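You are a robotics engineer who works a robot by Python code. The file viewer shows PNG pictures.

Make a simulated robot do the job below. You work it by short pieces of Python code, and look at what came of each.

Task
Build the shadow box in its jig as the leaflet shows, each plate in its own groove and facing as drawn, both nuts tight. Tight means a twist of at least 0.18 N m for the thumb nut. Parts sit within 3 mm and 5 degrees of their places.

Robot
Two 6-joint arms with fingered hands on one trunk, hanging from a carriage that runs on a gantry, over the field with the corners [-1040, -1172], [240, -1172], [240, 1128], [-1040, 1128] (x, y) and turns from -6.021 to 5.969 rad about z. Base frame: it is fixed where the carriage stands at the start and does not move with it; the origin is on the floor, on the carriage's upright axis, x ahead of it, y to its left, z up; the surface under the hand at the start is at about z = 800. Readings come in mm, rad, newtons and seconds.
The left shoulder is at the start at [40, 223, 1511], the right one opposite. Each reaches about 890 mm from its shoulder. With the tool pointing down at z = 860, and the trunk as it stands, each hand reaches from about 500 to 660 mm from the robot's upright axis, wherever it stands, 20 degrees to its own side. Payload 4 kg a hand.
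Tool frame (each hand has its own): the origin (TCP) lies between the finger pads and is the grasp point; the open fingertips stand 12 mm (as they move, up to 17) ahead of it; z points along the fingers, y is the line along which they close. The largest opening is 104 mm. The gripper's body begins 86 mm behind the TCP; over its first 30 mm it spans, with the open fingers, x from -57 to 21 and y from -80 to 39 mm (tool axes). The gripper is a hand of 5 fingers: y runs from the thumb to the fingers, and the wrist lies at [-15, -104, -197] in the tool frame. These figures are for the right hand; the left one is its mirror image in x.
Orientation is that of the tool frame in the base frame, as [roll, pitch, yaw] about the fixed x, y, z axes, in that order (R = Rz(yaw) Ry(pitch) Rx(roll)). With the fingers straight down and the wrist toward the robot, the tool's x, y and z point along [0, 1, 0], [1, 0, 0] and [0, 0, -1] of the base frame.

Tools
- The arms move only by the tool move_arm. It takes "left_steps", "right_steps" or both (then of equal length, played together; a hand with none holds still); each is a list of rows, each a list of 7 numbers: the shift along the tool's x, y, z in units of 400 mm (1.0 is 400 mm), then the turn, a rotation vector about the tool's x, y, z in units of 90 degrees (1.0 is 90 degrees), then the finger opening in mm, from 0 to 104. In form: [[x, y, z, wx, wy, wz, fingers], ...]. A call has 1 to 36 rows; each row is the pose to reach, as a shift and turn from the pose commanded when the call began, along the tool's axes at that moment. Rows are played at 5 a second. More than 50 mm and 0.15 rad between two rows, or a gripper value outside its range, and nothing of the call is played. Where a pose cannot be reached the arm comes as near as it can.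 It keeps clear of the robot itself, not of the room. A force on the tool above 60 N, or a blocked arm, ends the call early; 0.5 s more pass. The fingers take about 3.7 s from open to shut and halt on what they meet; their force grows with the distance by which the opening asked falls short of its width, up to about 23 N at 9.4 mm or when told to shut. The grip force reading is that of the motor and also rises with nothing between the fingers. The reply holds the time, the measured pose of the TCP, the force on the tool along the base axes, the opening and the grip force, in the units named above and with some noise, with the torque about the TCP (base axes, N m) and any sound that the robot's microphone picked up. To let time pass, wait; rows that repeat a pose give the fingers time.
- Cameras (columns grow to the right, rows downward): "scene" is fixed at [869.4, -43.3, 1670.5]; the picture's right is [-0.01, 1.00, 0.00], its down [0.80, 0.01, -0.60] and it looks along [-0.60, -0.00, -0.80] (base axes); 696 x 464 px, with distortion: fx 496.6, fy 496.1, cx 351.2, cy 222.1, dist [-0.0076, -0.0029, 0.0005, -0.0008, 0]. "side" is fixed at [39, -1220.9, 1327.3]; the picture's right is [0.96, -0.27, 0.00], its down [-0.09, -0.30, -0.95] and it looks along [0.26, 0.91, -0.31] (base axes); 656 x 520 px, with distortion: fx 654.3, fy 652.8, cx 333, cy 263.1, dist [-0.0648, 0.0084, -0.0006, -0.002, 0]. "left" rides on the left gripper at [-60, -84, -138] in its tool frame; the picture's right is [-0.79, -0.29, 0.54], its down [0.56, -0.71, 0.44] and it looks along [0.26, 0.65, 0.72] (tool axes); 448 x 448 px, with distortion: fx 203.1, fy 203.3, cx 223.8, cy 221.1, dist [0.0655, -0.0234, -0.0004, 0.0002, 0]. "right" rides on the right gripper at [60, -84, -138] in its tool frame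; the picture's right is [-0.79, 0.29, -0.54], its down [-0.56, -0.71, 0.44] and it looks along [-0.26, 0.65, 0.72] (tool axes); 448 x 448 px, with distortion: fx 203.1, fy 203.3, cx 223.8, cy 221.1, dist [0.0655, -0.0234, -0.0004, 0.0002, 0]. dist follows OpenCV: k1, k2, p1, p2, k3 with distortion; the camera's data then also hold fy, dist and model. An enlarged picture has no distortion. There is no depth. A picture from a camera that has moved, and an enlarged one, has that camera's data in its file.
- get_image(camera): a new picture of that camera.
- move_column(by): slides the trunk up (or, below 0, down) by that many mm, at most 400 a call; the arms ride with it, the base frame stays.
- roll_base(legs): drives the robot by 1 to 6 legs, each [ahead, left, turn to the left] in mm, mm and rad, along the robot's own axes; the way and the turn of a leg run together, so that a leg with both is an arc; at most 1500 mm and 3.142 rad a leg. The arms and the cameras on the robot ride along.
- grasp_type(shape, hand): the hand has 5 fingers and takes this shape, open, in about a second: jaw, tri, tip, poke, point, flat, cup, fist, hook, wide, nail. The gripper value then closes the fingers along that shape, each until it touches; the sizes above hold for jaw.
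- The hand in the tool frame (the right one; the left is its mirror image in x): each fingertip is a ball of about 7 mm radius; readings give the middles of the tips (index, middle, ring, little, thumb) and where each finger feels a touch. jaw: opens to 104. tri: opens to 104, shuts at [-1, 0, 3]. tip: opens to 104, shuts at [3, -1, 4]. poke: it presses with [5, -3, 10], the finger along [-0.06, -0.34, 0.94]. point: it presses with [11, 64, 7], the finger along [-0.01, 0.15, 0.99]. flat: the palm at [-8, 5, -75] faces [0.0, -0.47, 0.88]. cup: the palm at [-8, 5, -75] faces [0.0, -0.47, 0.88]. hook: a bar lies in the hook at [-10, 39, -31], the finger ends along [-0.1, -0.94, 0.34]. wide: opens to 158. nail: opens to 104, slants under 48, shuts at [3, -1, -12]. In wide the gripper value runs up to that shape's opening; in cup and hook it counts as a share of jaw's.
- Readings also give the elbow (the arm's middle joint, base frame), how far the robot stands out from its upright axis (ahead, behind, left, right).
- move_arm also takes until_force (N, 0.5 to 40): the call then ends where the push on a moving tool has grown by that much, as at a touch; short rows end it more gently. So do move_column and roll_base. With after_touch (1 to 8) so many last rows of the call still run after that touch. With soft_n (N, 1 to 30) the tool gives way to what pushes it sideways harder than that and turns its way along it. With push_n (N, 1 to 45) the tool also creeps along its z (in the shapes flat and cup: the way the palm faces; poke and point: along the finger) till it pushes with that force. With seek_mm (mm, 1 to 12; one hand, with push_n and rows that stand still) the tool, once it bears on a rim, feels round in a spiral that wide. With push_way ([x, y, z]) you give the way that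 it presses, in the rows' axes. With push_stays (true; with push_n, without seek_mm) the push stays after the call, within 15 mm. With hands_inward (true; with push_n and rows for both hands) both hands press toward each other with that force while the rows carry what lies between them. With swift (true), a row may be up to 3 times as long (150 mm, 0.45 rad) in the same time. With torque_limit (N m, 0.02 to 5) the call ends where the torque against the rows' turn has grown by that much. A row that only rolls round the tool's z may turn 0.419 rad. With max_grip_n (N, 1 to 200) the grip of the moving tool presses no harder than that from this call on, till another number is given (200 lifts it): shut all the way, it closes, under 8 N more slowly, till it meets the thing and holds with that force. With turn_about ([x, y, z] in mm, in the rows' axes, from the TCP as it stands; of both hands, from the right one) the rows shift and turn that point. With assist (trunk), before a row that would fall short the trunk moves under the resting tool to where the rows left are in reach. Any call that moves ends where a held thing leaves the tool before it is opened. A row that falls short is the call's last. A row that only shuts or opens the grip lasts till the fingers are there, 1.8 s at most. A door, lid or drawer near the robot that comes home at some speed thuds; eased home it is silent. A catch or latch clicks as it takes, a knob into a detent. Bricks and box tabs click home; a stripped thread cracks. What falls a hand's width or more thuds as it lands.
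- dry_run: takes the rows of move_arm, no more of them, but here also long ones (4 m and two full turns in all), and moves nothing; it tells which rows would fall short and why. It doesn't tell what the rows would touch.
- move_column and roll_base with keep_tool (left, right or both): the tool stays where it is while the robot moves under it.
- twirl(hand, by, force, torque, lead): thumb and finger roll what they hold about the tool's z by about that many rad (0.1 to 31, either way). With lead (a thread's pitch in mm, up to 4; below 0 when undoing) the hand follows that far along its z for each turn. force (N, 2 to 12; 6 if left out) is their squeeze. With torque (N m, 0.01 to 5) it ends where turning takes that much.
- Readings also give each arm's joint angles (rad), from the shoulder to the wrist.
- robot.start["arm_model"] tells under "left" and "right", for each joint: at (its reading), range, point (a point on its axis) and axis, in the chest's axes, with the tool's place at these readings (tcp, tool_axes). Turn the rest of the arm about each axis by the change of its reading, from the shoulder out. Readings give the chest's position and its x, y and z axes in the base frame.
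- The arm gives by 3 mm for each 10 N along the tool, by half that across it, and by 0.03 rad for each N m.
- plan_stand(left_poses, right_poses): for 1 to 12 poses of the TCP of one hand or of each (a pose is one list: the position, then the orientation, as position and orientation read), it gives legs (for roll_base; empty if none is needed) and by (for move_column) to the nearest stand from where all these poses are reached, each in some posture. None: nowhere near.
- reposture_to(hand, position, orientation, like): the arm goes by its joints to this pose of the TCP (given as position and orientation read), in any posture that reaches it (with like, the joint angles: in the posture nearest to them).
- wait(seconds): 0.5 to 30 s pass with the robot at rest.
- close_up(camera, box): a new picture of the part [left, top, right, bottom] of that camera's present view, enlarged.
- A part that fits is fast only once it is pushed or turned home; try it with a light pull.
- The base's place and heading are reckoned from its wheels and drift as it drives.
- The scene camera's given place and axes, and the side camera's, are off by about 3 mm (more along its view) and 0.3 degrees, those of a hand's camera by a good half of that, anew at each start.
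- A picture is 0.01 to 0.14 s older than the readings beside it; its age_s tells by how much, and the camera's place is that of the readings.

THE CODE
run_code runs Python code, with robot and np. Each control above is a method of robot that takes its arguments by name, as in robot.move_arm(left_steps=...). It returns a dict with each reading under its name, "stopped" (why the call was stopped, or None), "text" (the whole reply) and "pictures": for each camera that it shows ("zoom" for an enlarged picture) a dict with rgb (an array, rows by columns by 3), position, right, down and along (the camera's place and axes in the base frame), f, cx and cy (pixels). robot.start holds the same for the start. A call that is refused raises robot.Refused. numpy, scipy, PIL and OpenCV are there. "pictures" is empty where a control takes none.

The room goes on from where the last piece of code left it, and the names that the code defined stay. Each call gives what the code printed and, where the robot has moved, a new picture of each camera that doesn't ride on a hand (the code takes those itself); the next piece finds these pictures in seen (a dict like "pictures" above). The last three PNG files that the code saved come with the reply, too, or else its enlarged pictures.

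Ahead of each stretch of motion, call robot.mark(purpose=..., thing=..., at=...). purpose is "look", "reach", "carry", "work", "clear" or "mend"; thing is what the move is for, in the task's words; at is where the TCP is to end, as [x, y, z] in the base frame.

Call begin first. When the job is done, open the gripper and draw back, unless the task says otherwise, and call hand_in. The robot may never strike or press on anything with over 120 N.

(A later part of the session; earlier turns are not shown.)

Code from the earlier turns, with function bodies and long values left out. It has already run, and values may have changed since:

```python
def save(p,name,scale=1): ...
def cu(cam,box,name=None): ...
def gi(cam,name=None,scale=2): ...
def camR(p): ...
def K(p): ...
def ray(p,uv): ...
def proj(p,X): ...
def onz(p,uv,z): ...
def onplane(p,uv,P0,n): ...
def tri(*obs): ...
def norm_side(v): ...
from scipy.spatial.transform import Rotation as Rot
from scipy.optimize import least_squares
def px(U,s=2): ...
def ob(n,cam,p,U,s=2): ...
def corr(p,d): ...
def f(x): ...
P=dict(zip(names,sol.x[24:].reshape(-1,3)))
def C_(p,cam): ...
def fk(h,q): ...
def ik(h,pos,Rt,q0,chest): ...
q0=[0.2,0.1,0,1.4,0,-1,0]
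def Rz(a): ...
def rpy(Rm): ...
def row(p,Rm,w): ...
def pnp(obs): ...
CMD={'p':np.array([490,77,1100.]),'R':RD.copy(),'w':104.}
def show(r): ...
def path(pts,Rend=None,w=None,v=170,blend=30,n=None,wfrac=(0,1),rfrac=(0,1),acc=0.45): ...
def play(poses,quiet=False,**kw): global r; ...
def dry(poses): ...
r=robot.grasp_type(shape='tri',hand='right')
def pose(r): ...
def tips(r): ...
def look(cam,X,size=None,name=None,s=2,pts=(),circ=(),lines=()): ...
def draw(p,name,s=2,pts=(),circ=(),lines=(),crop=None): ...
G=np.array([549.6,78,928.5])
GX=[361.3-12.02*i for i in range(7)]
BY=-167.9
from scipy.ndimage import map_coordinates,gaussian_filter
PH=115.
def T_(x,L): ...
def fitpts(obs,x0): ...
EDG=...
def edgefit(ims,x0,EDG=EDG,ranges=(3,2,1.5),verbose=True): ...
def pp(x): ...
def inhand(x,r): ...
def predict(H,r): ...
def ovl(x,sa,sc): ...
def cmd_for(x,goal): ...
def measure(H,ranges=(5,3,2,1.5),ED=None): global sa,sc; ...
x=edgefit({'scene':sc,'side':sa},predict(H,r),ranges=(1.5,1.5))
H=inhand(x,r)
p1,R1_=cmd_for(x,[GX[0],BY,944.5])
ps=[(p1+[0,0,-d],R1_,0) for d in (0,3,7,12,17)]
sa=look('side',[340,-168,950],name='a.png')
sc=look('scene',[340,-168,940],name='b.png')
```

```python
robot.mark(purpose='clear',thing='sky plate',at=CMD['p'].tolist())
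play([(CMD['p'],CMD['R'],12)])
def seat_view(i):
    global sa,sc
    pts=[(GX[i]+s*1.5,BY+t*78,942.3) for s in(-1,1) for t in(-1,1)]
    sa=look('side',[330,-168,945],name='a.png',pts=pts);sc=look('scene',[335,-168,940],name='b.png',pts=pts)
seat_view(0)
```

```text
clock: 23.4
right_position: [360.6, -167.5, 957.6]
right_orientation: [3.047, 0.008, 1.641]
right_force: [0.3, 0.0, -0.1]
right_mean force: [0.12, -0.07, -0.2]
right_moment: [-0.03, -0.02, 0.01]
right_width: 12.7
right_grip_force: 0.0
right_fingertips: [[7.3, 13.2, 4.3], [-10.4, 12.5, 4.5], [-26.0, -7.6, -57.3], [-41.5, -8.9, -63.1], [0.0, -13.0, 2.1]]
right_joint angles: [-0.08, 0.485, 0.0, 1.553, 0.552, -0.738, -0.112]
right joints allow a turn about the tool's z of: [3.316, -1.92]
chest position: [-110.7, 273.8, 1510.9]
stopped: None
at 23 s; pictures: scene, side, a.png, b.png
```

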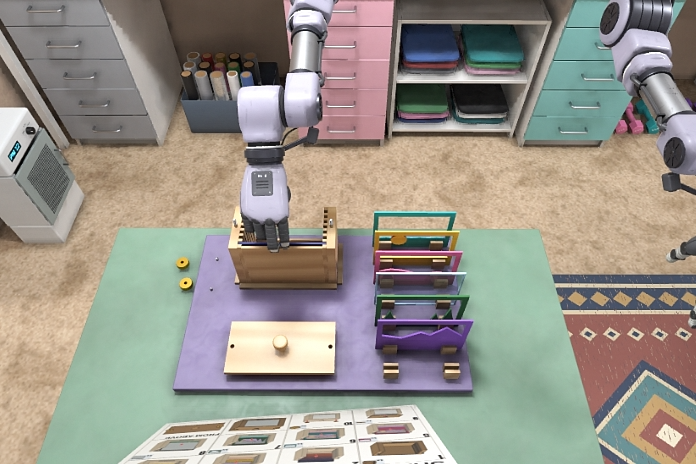

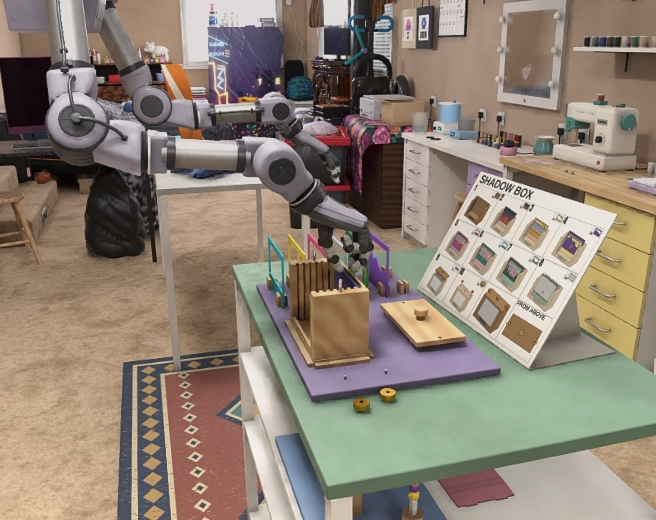

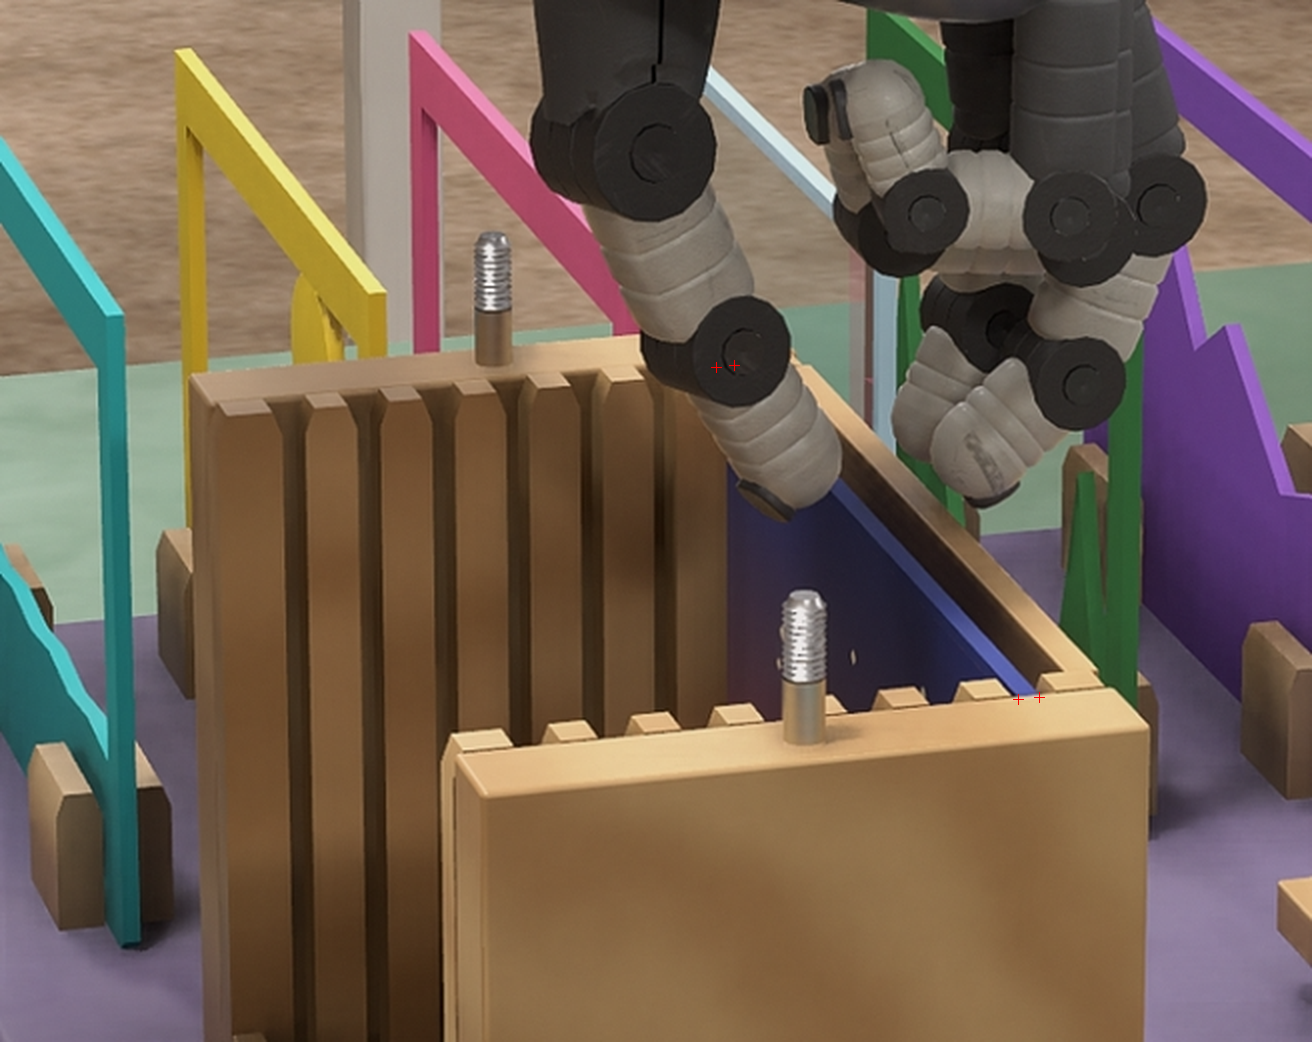

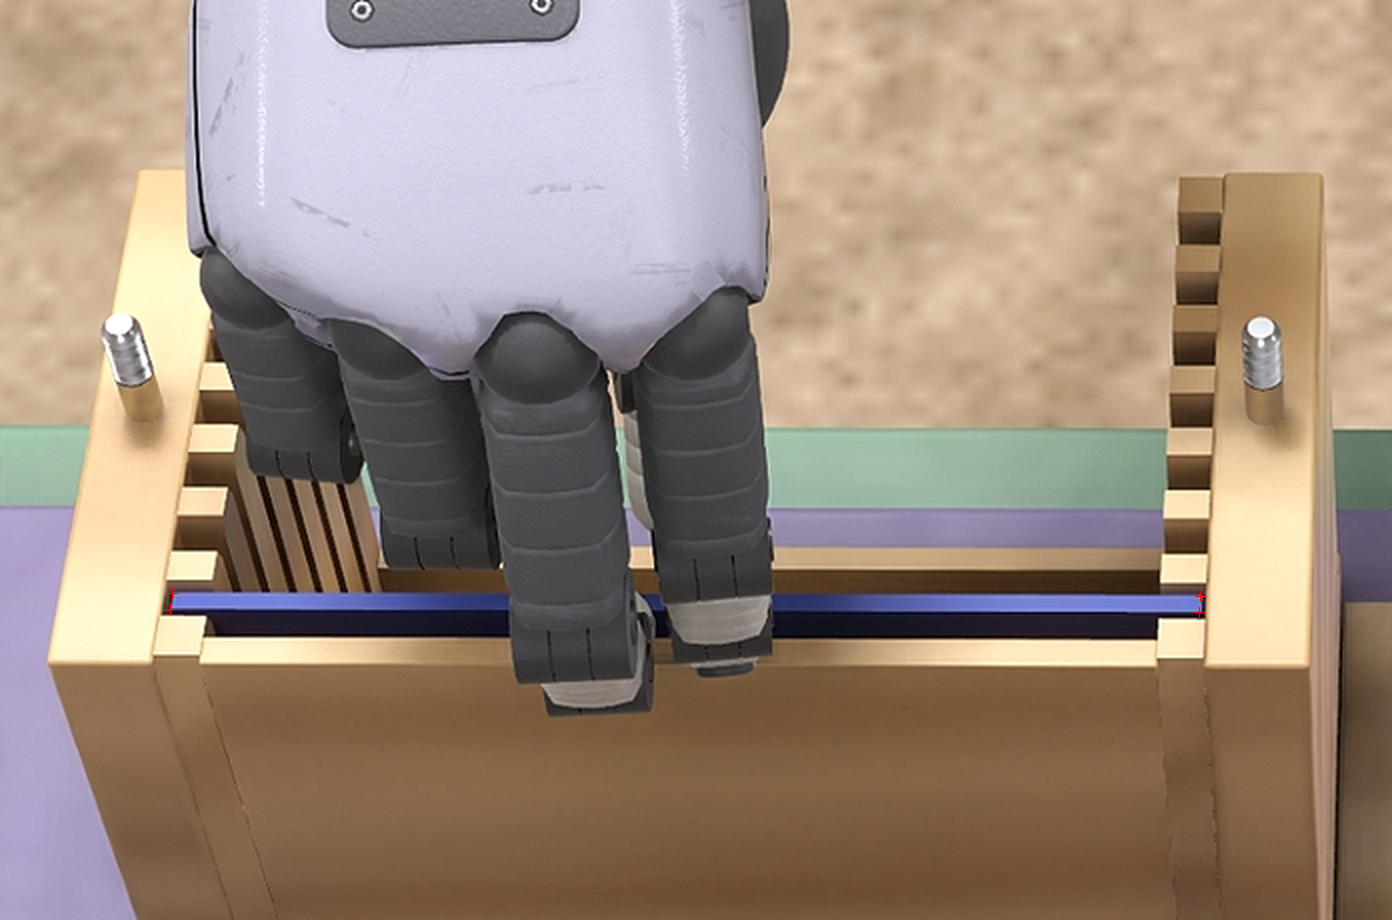

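```python
RG=CMD['R'].copy()
RX={n:(P[n+'-'][0]+P[n+'+'][0])/2 for n in('teal','yellow','pink','glass','green','purple')}
def pick(n,thing,z=929.7):
    global G
    G=np.array([RX[n]+0.6,78,z]);c=CMD['p']
    robot.mark(purpose='reach',thing=thing,at=G.tolist())
    ps=path([[c[0],c[1],1000],[G[0],G[1],1000],G],Rend=RG,w=20,v=170,blend=[35,42],wfrac=(0,.4),acc=0.6)+[(G,RG,0)]
    t=robot.dry_run(right_steps=[row(*p) for p in ps])['text']
    if not t.startswith('every row'): print(t);return
    play(ps,max_grip_n=12)
    look('side',[G[0],78,900],name='a.png',pts=[P[n+'+'],P[n+'-']]);look('scene',[G[0],78,900],name='b.png',pts=[P[n+'+'],P[n+'-']])
pick('yellow','yellow moon plate')
```

```text
right hand would fall short: row 10, 11, 12 (row 10: the arm would meet the robot's body; short by 10.0 mm and 0.0 rad; another posture of the arm reaches the last pose; with assist the robot looks for a place from which the rows are in reach)
right fingertips at the last pose, as now bent (base frame): [[339.0, 86.0, 927.0], [340.0, 69.0, 927.0], [316.0, 52.0, 986.0], [314.0, 36.0, 992.0], [313.0, 77.0, 926.0]]
at 23 s; pictures: scene, side
```

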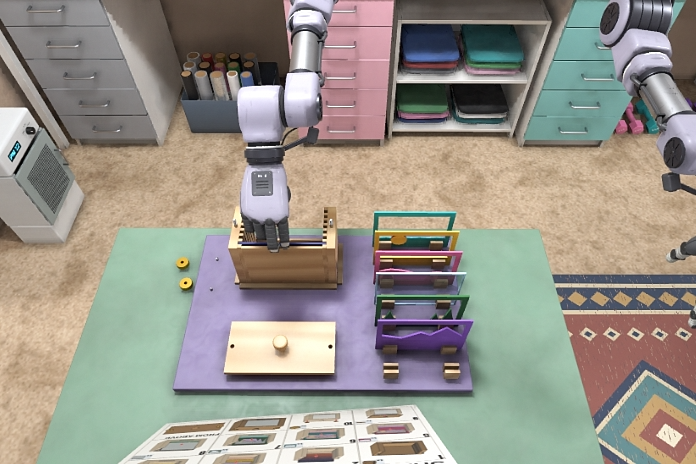

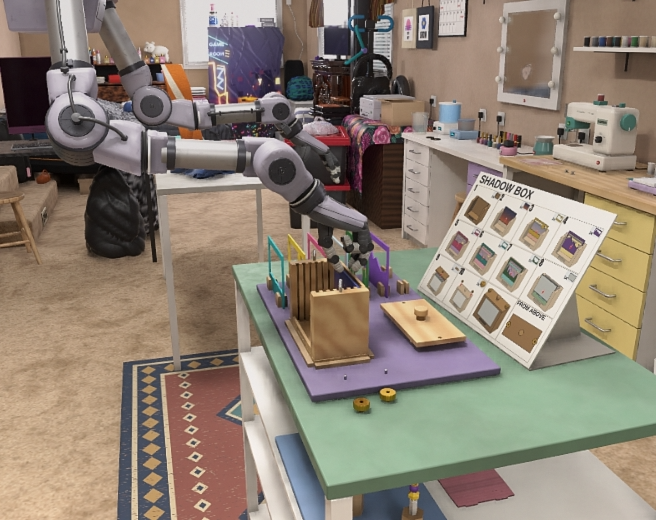

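```python
def test_shift(d):
    d=np.array(d,float)
    pts=[(349,-168,1000),(281,78,1000),(281,78,929),(281,78,1060),(283,60,1085),(290,20,1092),(289,-168,1092),(289,-168,1020),(289,-168,956),(506,78,1000),(506,78,929),(506,78,1080)]
    return robot.dry_run(right_steps=[row(np.array(p)-d,RG,12) for p in pts])['text'].split('\n')[0]
for d in [(0,30,0),(0,60,0),(-40,30,0),(-40,45,0),(-40,60,0),(-40,80,0),(-70,30,-50),(-70,50,-50)]:
    print(d,test_shift(d))
    for t in [(281,78,1060),(289,-168,1092),(506,78,929)]:
        print('    ',ik('right',np.array(t),RG,q0,np.array([-110.7,273.8,1510.9])+d)[:2])
```

```text
(0, 30, 0) right hand would fall short: row 4 (row 4: the arm would meet the robot's body; short by 8.0 mm and 0.0 rad; another posture of the arm reaches the last pose; with assist the robot looks for a place from which the rows are in reach)
     (array([-0.28, -0.2 ,  0.  ,  2.21, -0.07, -1.18, -0.2 ]), np.float64(2.965069672926518e-13))
     (array([-0.73,  1.29,  0.  ,  1.98,  0.28, -0.42,  0.98]), np.float64(2.1299336022224615e-12))
     (array([ 0.38, -0.07,  0.  ,  1.01, -0.05, -0.65, -0.05]), np.float64(3.027174570394482e-11))
(0, 60, 0) right hand would fall short: row 7 (row 7: the arm can't take that pose from this posture; short by 20.0 mm and 0.0 rad; another posture of the arm reaches the last pose; with assist the robot looks for a place from which the rows are in reach)
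     (array([-0.29, -0.04,  0.  ,  2.21,  0.02, -1.18, -0.1 ]), np.float64(2.9624665185112137e-13))
     (array([-0.84,  1.44,  0.  ,  1.82, -0.04, -0.21,  1.42]), np.float64(4.526896595606466))
     (array([ 0.38, -0.02,  0.  ,  1.01,  0.04, -0.66, -0.09]), np.float64(4.4265181125777876e-13))
(-40, 30, 0) every row is in reach
     (array([-0.16, -0.18,  0.  ,  2.1 , -0.08, -1.2 , -0.17]), np.float64(5.741063888409651e-13))
     (array([-0.36,  0.98,  0.  ,  1.95,  0.64, -0.73,  0.38]), np.float64(1.2242531105936635e-13))
     (array([ 0.55, -0.06,  0.  ,  0.73, -0.05, -0.54, -0.03]), np.float64(2.56360379901182e-12))
(-40, 45, 0) every row is in reach
     (array([-0.17, -0.11,  0.  ,  2.11, -0.03, -1.2 , -0.13]), np.float64(3.655570880884388e-13))
     (array([-0.38,  1.03,  0.  ,  1.92,  0.68, -0.68,  0.38]), np.float64(1.6827561562154747e-13))
     (array([ 0.55, -0.04,  0.  ,  0.73,  0.  , -0.54, -0.07]), np.float64(1.0328558345491955e-12))
(-40, 60, 0) every row is in reach
     (array([-0.17, -0.04,  0.  ,  2.11,  0.02, -1.2 , -0.09]), np.float64(2.5145952702943043e-13))
     (array([-0.39,  1.08,  0.  ,  1.89,  0.73, -0.63,  0.37]), np.float64(1.4566628719792667e-12))
     (array([ 0.56, -0.01,  0.  ,  0.73,  0.05, -0.55, -0.1 ]), np.float64(6.384611534654539e-13))
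(-40, 80, 0) every row is in reach
     (array([-0.18,  0.06,  0.  ,  2.11,  0.08, -1.19, -0.04]), np.float64(2.5085083309879614e-13))
     (array([-0.41,  1.13,  0.  ,  1.84,  0.8 , -0.57,  0.35]), np.float64(2.9821503428407185e-13))
     (array([ 0.56,  0.02,  0.  ,  0.72,  0.11, -0.55, -0.15]), np.float64(2.377211446450975e-13))
(-70, 30, -50) every row is in reach
     (array([-0.02, -0.18,  0.  ,  2.13, -0.1 , -1.37, -0.17]), np.float64(4.3515813337411547e-13))
     (array([-0.24,  1.04,  0.  ,  1.98,  0.73, -0.85,  0.38]), np.float64(1.742129044557531e-13))
     (array([ 0.62, -0.07,  0.  ,  0.78, -0.04, -0.66, -0.03]), np.float64(3.3699401352581008e-12))
(-70, 50, -50) every row is in reach
     (array([-0.03, -0.09,  0.  ,  2.14, -0.03, -1.38, -0.11]), np.float64(6.91018321841853e-13))
     (array([-0.27,  1.11,  0.  ,  1.94,  0.79, -0.78,  0.38]), np.float64(1.9260113549679586e-13))
     (array([ 0.62, -0.03,  0.  ,  0.78,  0.01, -0.67, -0.07]), np.float64(9.213982761454482e-13))
at 23 s; pictures: scene, side
```

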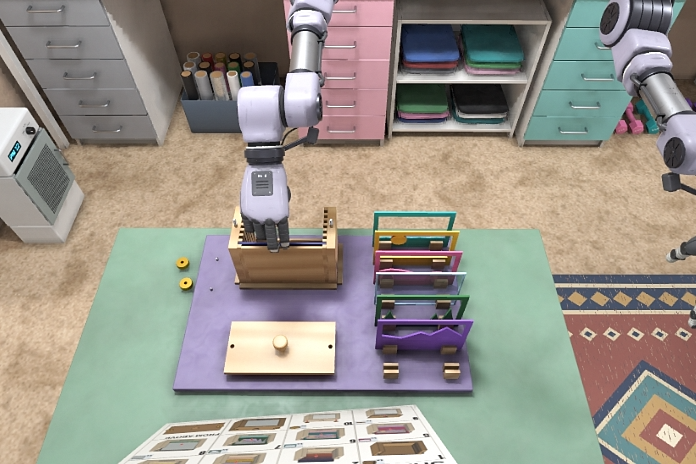

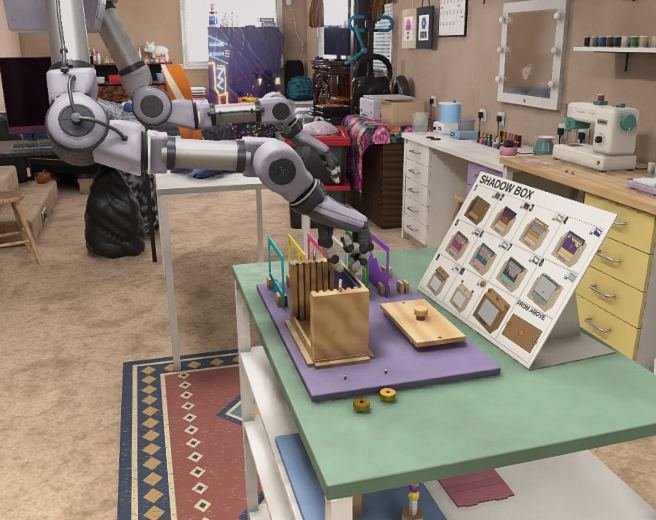

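```python
c=CMD['p']
robot.mark(purpose='reach',thing='yellow moon plate',at=[326,78,975])
ps=path([[c[0],c[1],1000],[368,-30,1000],[371,33,975]],w=20,v=170,blend=[35,40],acc=0.6,wfrac=(0,.5))
t=robot.dry_run(right_steps=[row(*p) for p in ps])['text'];print(t)
if t.startswith('every'):
    play(ps,quiet=True);pa,Ra_=pose(r)
    r=robot.roll_base(legs=[[-45,45,0]]);show(r);pb,Rb_=pose(r)
    CMD['p']=CMD['p']+pb-pa;CMD['R']=Rb_@Ra_.T@CMD['R']
    sa=look('side',[326,78,950],name='a.png',circ=[(t,7) for t in tips(r)],pts=[P['yellow+'],P['yellow-']])
    sc=look('scene',[326,78,950],name='b.png',circ=[(t,7) for t in tips(r)],pts=[P['yellow+'],P['yellow-']])
```

```text
every row is in reach
right fingertips at the last pose, as now bent (base frame): [[384.0, 41.0, 972.0], [385.0, 24.0, 972.0], [361.0, 7.0, 1031.0], [359.0, -9.0, 1037.0], [358.0, 32.0, 972.0]]
clock: 27.1
right_position: [326.9, 76.9, 974.1]
right_orientation: [3.047, 0.008, 1.641]
right_force: [0.4, 0.6, -0.1]
right_moment: [-0.04, -0.04, 0.01]
right_width: 18.2
right_grip_force: 0.1
right_fingertips: [[6.4, 17.2, 4.1], [-10.4, 16.4, 3.0], [-25.6, -7.3, -56.3], [-42.2, -9.1, -62.2], [0.4, -16.8, 2.8]]
right_joint angles: [-0.058, -0.07, 0.0, 1.721, -0.012, -0.925, -0.099]
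chest position: [-155.1, 316.8, 1511.4]
stopped: None
at 27 s; pictures: scene, side, a.png, b.png
```

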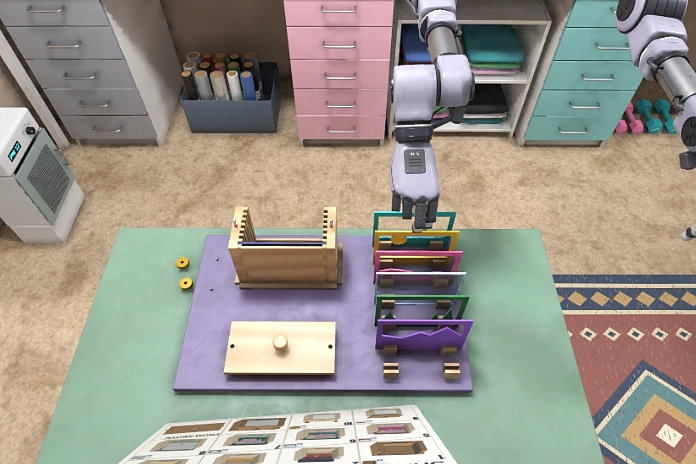

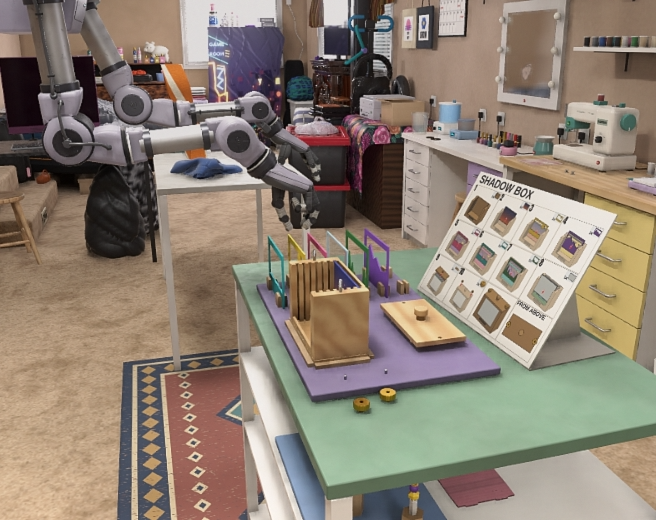

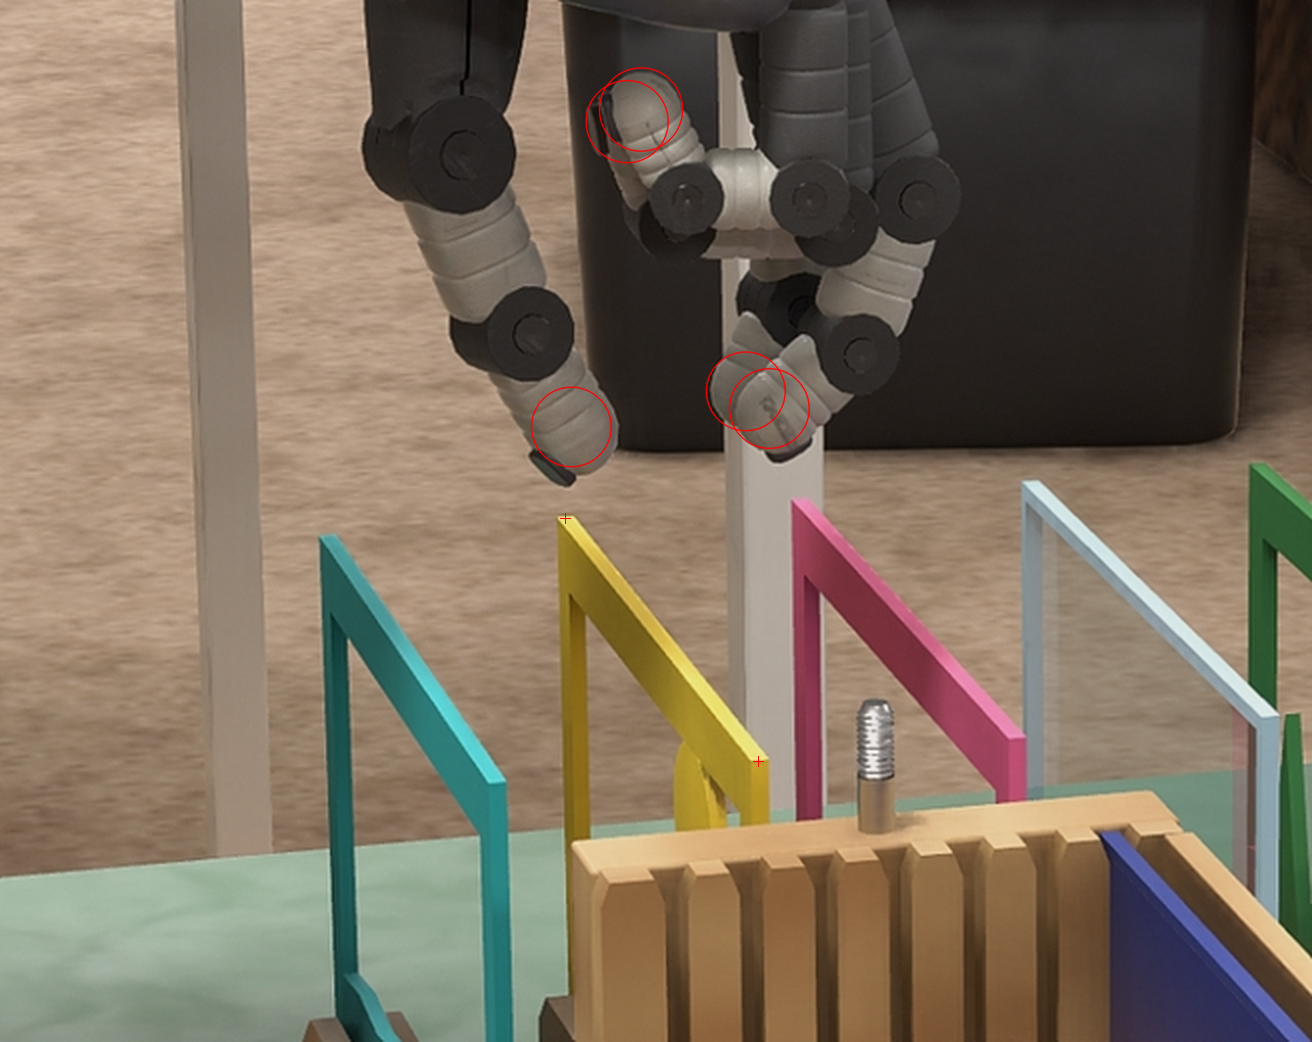

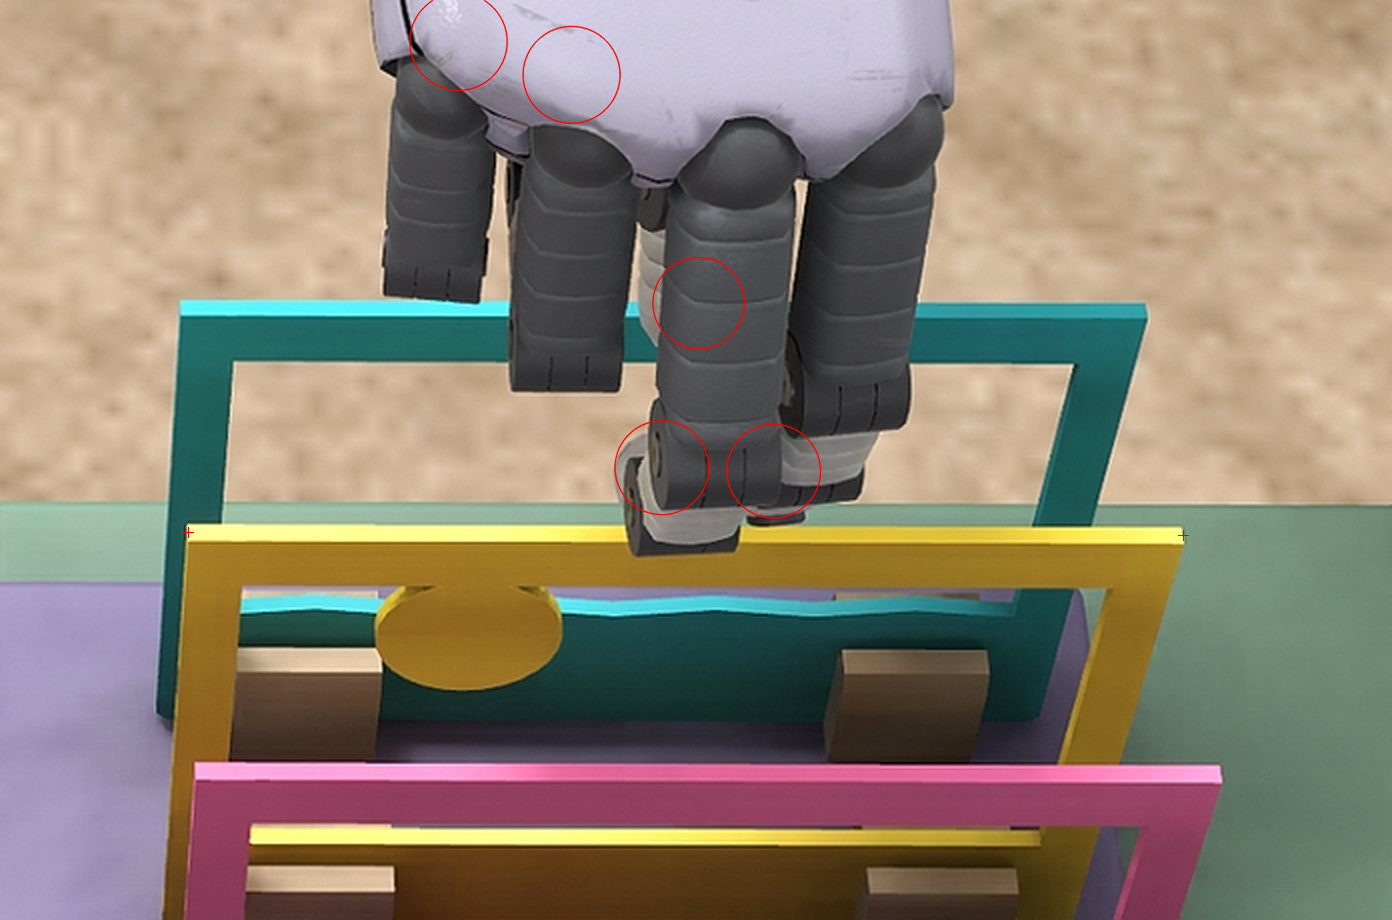

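```python
n='yellow';G=np.array([RX[n]+0.6,78,929.7])
robot.mark(purpose='reach',thing='yellow moon plate',at=G.tolist())
play(path([G],Rend=RG,w=15,n=5)+[(G,RG,0)],max_grip_n=12)
look('side',[G[0],78,900],name='a.png',pts=[P[n+'+'],P[n+'-']]);look('scene',[G[0],78,900],name='b.png',pts=[P[n+'+'],P[n+'-']]);
```

```text
clock: 29.4
right_position: [326.3, 77.8, 929.6]
right_orientation: [3.047, 0.008, 1.641]
right_force: [0.0, -0.7, -0.6]
right_moment: [-0.01, -0.01, 0.0]
right_width: 0.0
right_grip_force: 11.8
right_fingertips: [[5.8, 7.9, 4.3], [-9.3, 7.1, 2.1], [-26.0, -7.1, -57.9], [-41.9, -9.7, -63.7], [-0.6, -5.8, 2.5]]
right_touch: [[6.4, 2.8, 4.4], [-9.8, 1.8, 3.3], -, -, [-0.9, -1.0, 2.6]]
right_joint angles: [-0.049, -0.065, 0.0, 1.566, -0.009, -0.778, -0.096]
right joints allow a turn about the tool's z of: [0.524, -2.967]
chest position: [-155.1, 316.9, 1511.4]
stopped: None
at 29 s; pictures: scene, side, a.png, b.png
```

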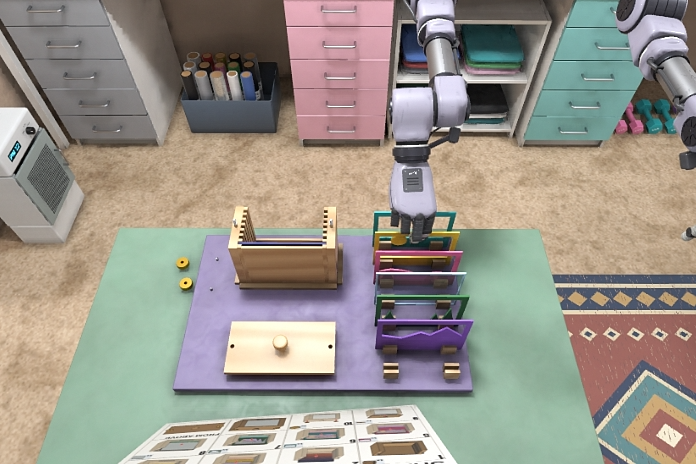

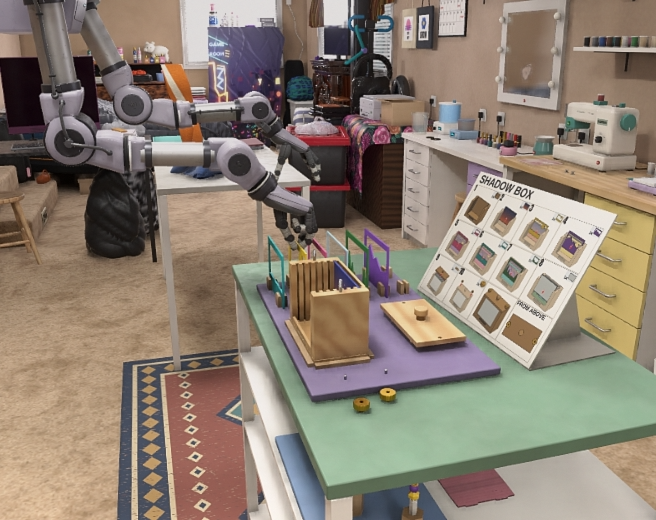

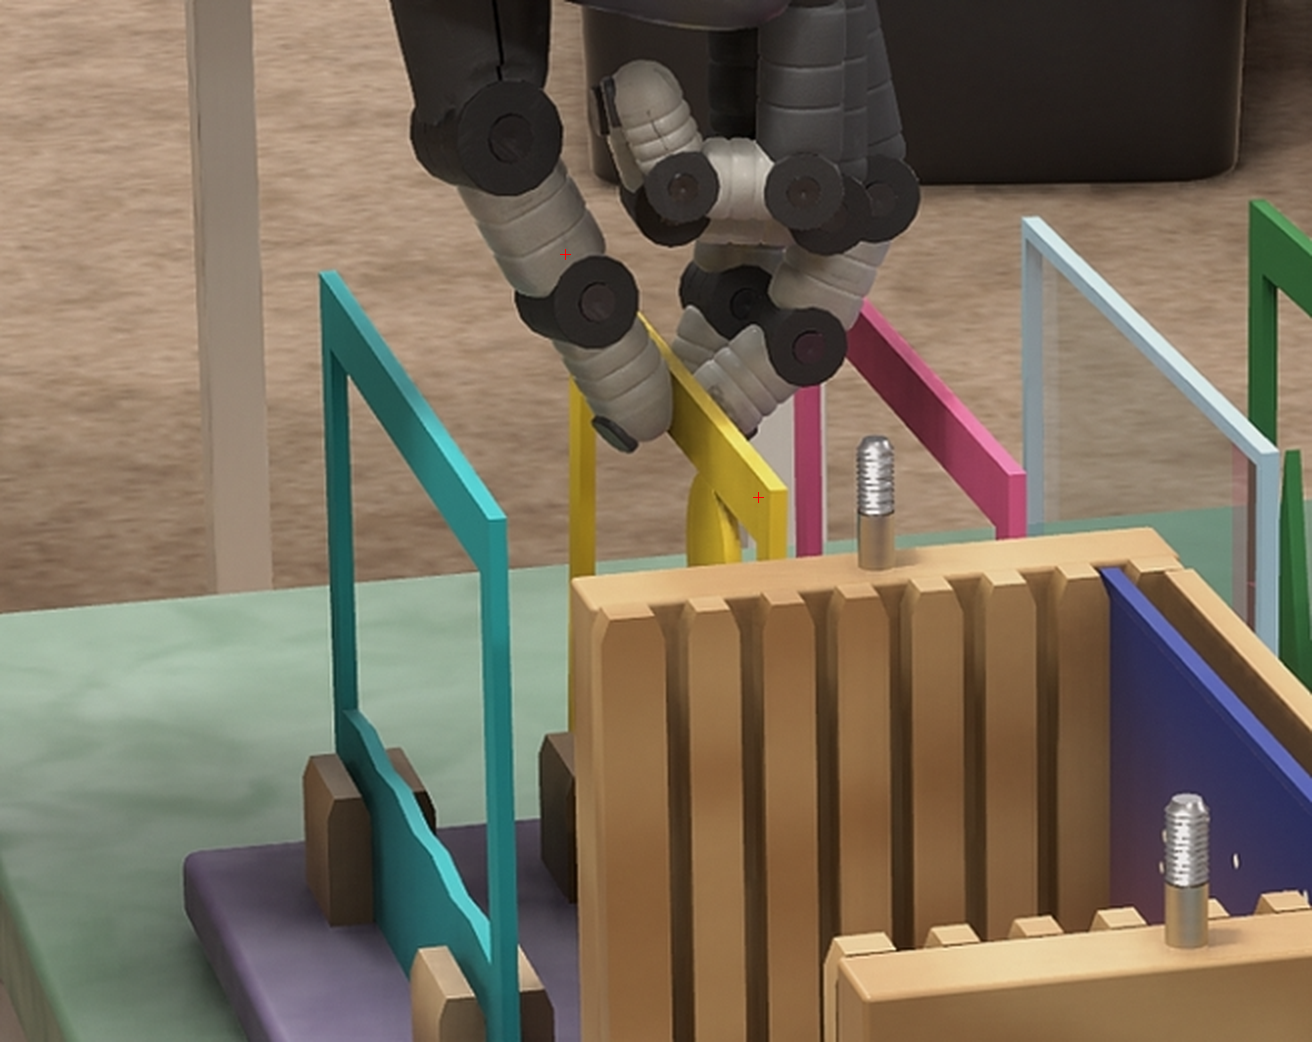

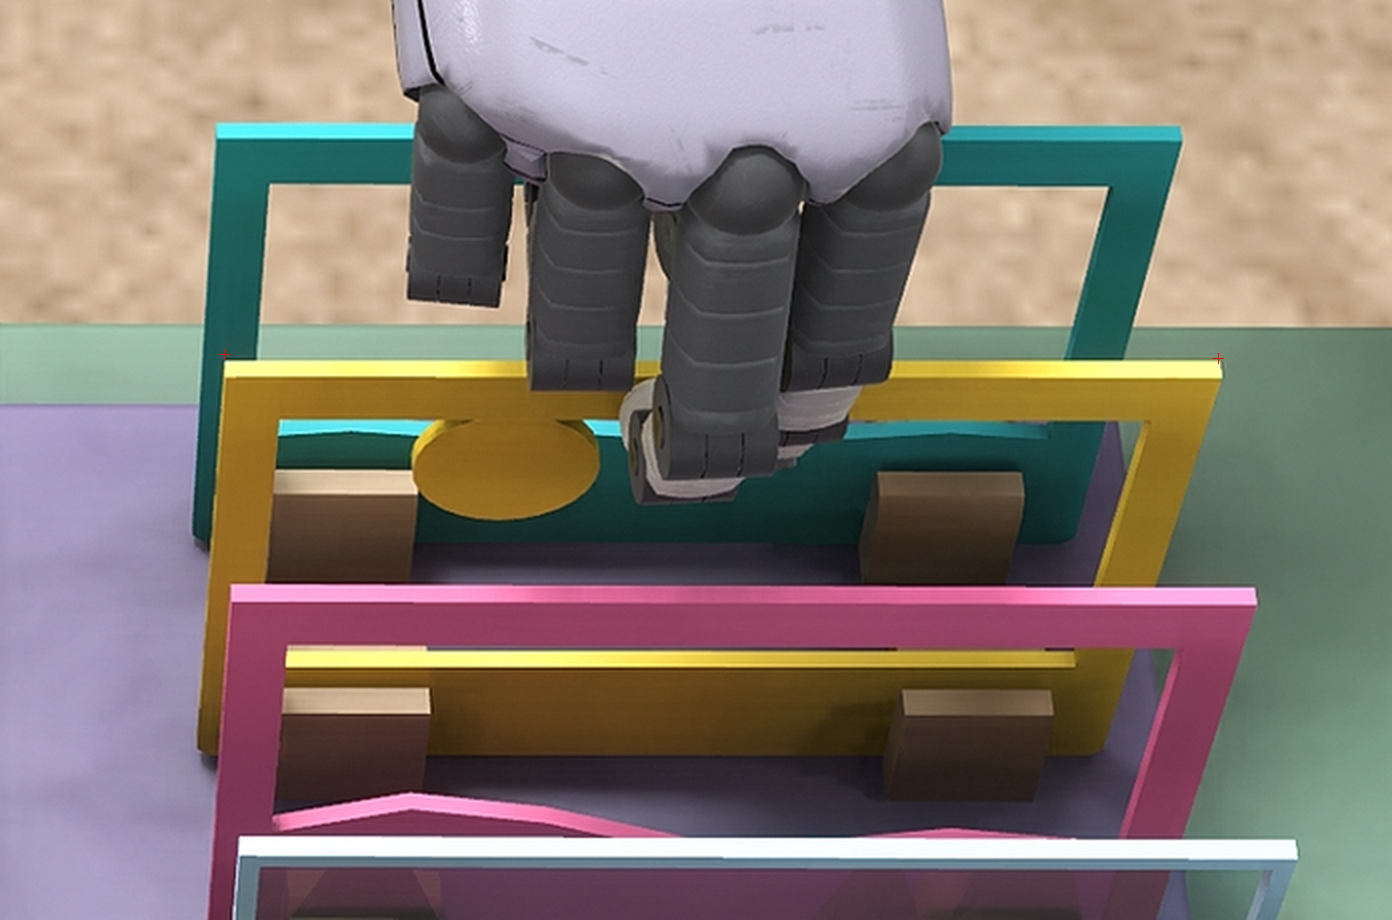

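```python
def carry(i,thing,dx=-1.0,dy=0.8):
    global sa,sc,x,H
    tgt=np.array([GX[i]+dx,BY+dy,G[2]+137])
    robot.mark(purpose='carry',thing=thing,at=tgt.tolist())
    ps=path([[G[0],G[1],1095],[tgt[0],tgt[1],1095],tgt],v=170,blend=[42,23],acc=0.6)
    t=robot.dry_run(right_steps=[row(*p) for p in ps])['text']
    if not t.startswith('every row'): print(t);return
    play(ps)
    sa=look('side',[GX[i],-168,1000],name='a.png',size=1.15)
    sc=look('scene',[GX[i],-168,997],name='b.png',size=1.15)
carry(1,'yellow moon plate')
```

```text
clock: 33.1
right_position: [348.6, -167.0, 1066.8]
right_orientation: [3.047, 0.008, 1.641]
right_force: [0.3, 0.6, -0.9]
right_moment: [0.03, -0.02, 0.01]
right_width: 0.0
right_grip_force: 12.3
right_fingertips: [[5.4, 5.4, 3.8], [-10.1, 5.7, 4.6], [-27.8, -3.5, -66.3], [-42.7, -7.5, -70.1], [0.5, -7.4, 2.9]]
right_touch: [[6.0, 2.5, 3.6], [-9.9, 1.5, 3.2], -, -, [0.2, -0.4, 4.0]]
right_joint angles: [-0.014, 0.717, 0.0, 1.695, 0.7, -0.911, 0.014]
right joints allow a turn about the tool's z of: [2.793, -2.094]
chest position: [-155.1, 317.0, 1511.4]
stopped: None
at 33 s; pictures: scene, side, a.png, b.png
```

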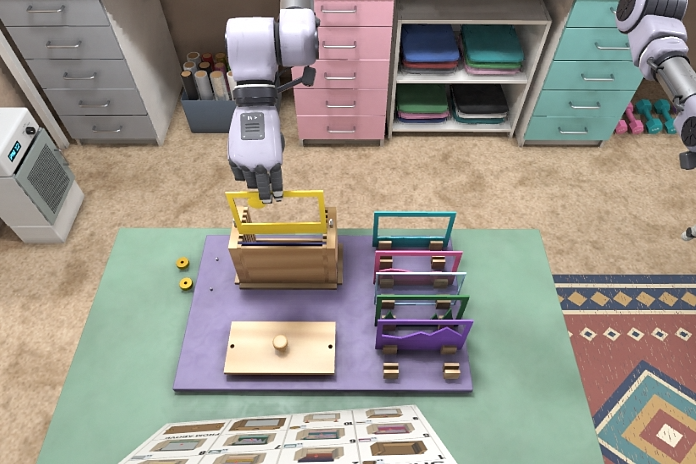

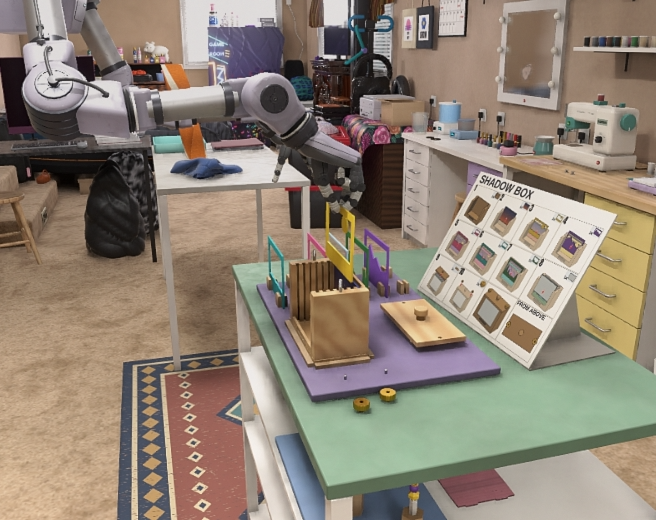

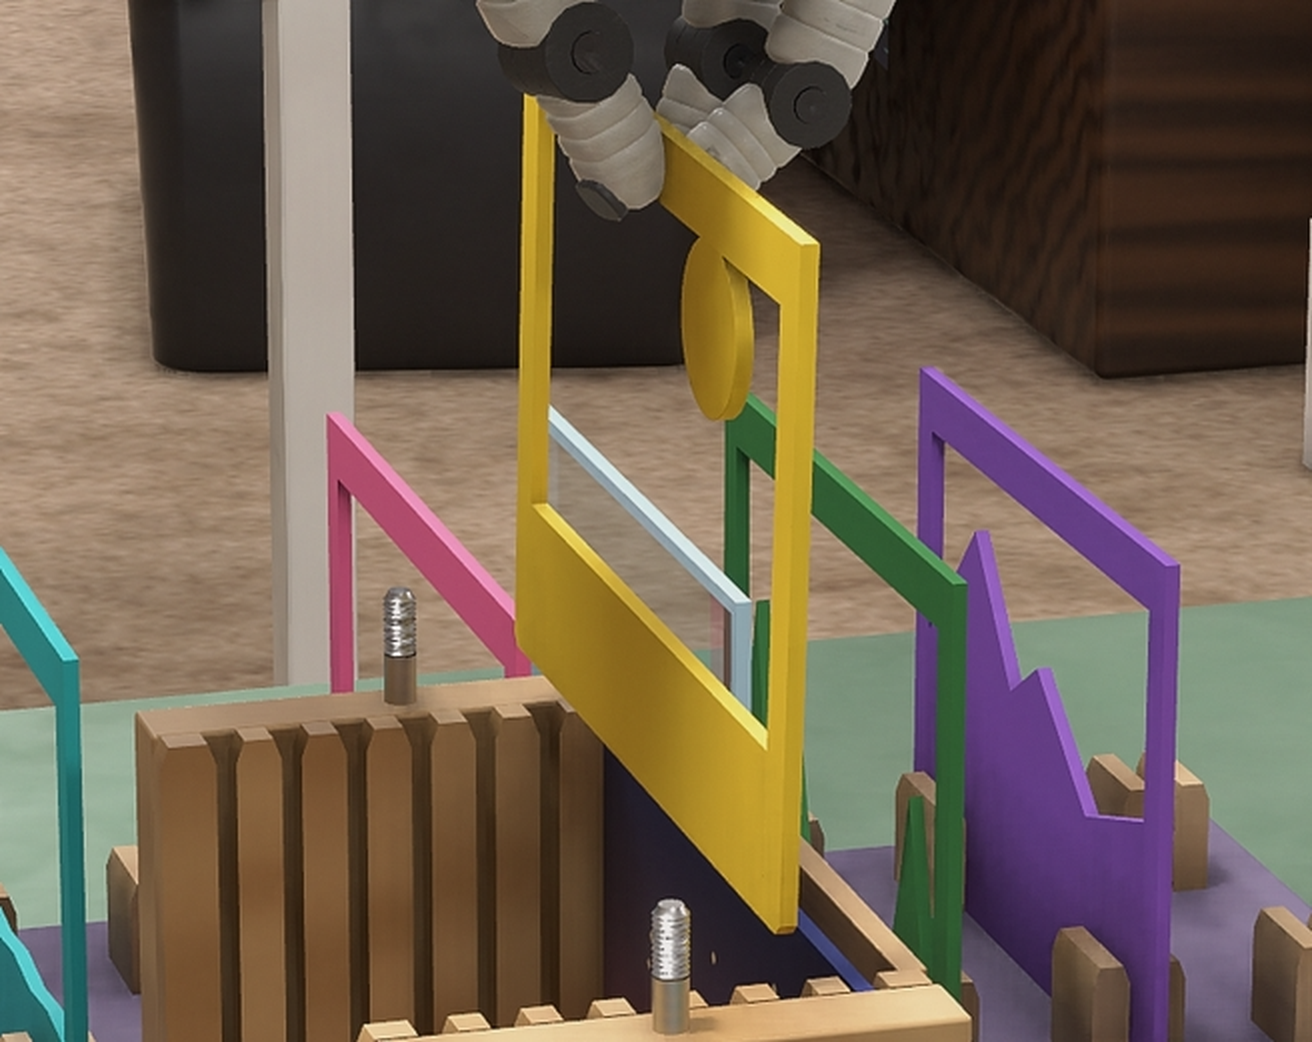

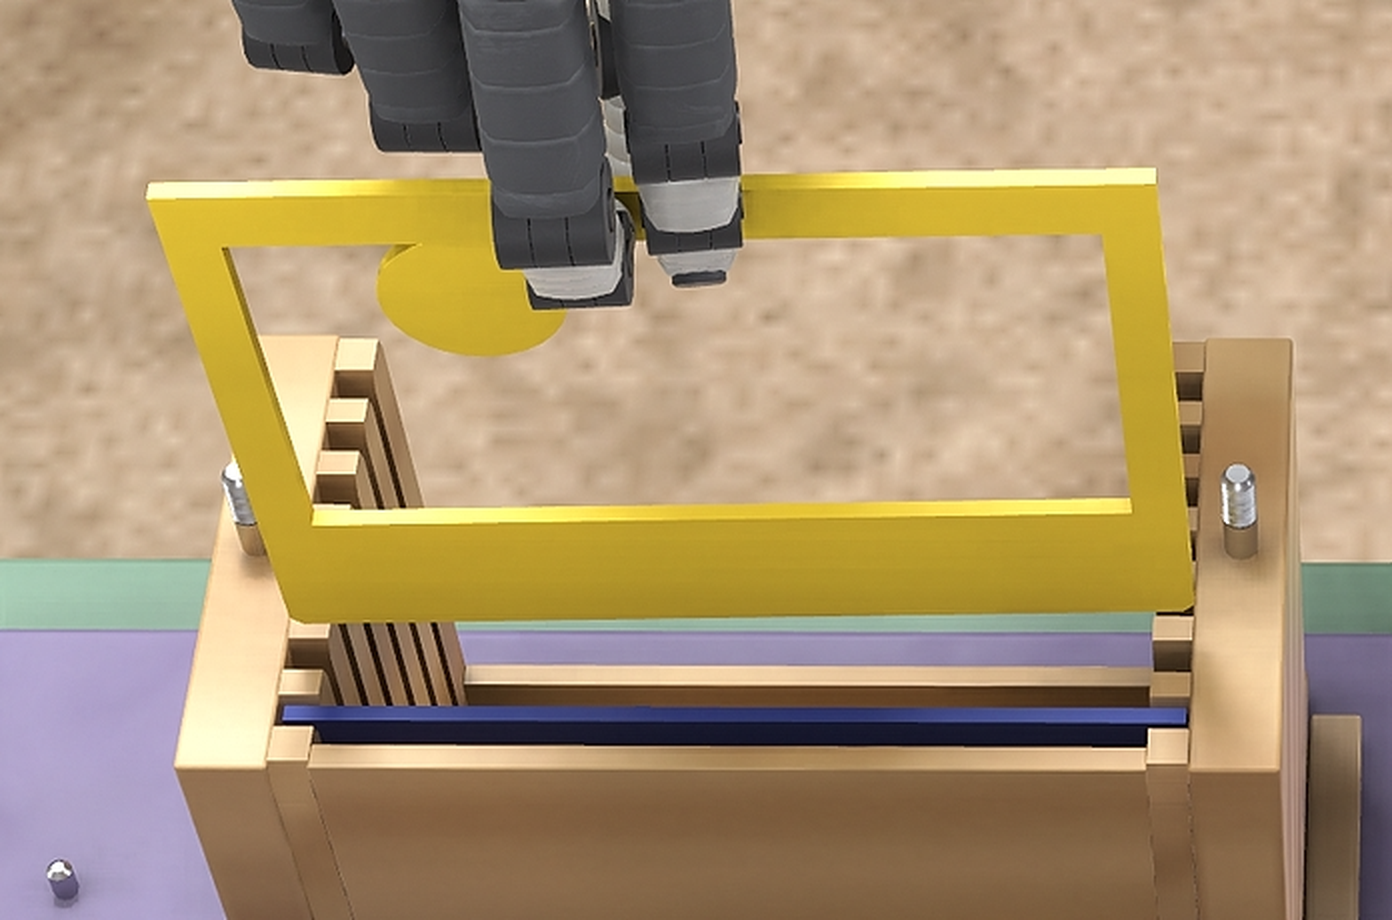

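```python
def fit6(tm,tp_,bm,bp,stm,sbm,sbp):
    global x,H
    x=fitpts([(sc,(-1.5,-78,PH),tm),(sc,(-1.5,78,PH),tp_),(sc,(1.5,-76,0),bm),(sc,(1.5,76,0),bp),(sa,(1.5,-78,PH),stm),(sa,(1.5,-78,2),sbm),(sa,(-1.5,78,2),sbp)],[330,-168,955,0,0,0]);pp(x)
    x=edgefit({'scene':sc,'side':sa},x,ranges=(2.5,1.5,1.5));pp(x);ovl(x,sa,sc);H=inhand(x,r)
fit6((147,183),(1157,168),(304,623),(1183,610),(820,244),(797,924),(516,638))
```

```text
rms px 0.9651978397195855
plate bottom [ 347.34 -166.26  953.61] deg [0.67 0.99 0.76] corners [ 348.37 -244.25  952.69  346.3   -88.27  954.53]
edges [('10/10', 1.0), ('20/20', 0.49), ('50/50', 0.0), ('37/37', 0.01), ('36/37', -0.24), ('38/38', -0.5), ('30/30', -0.25), ('48/48', 0.26), ('12/12', -0.01)] rms 0.44
plate bottom [ 347.42 -166.02  953.97] deg [0.83 1.02 0.68] corners [ 348.33 -244.01  952.83  346.5   -88.04  955.11]
at 33 s; pictures: a.png, b.png
```

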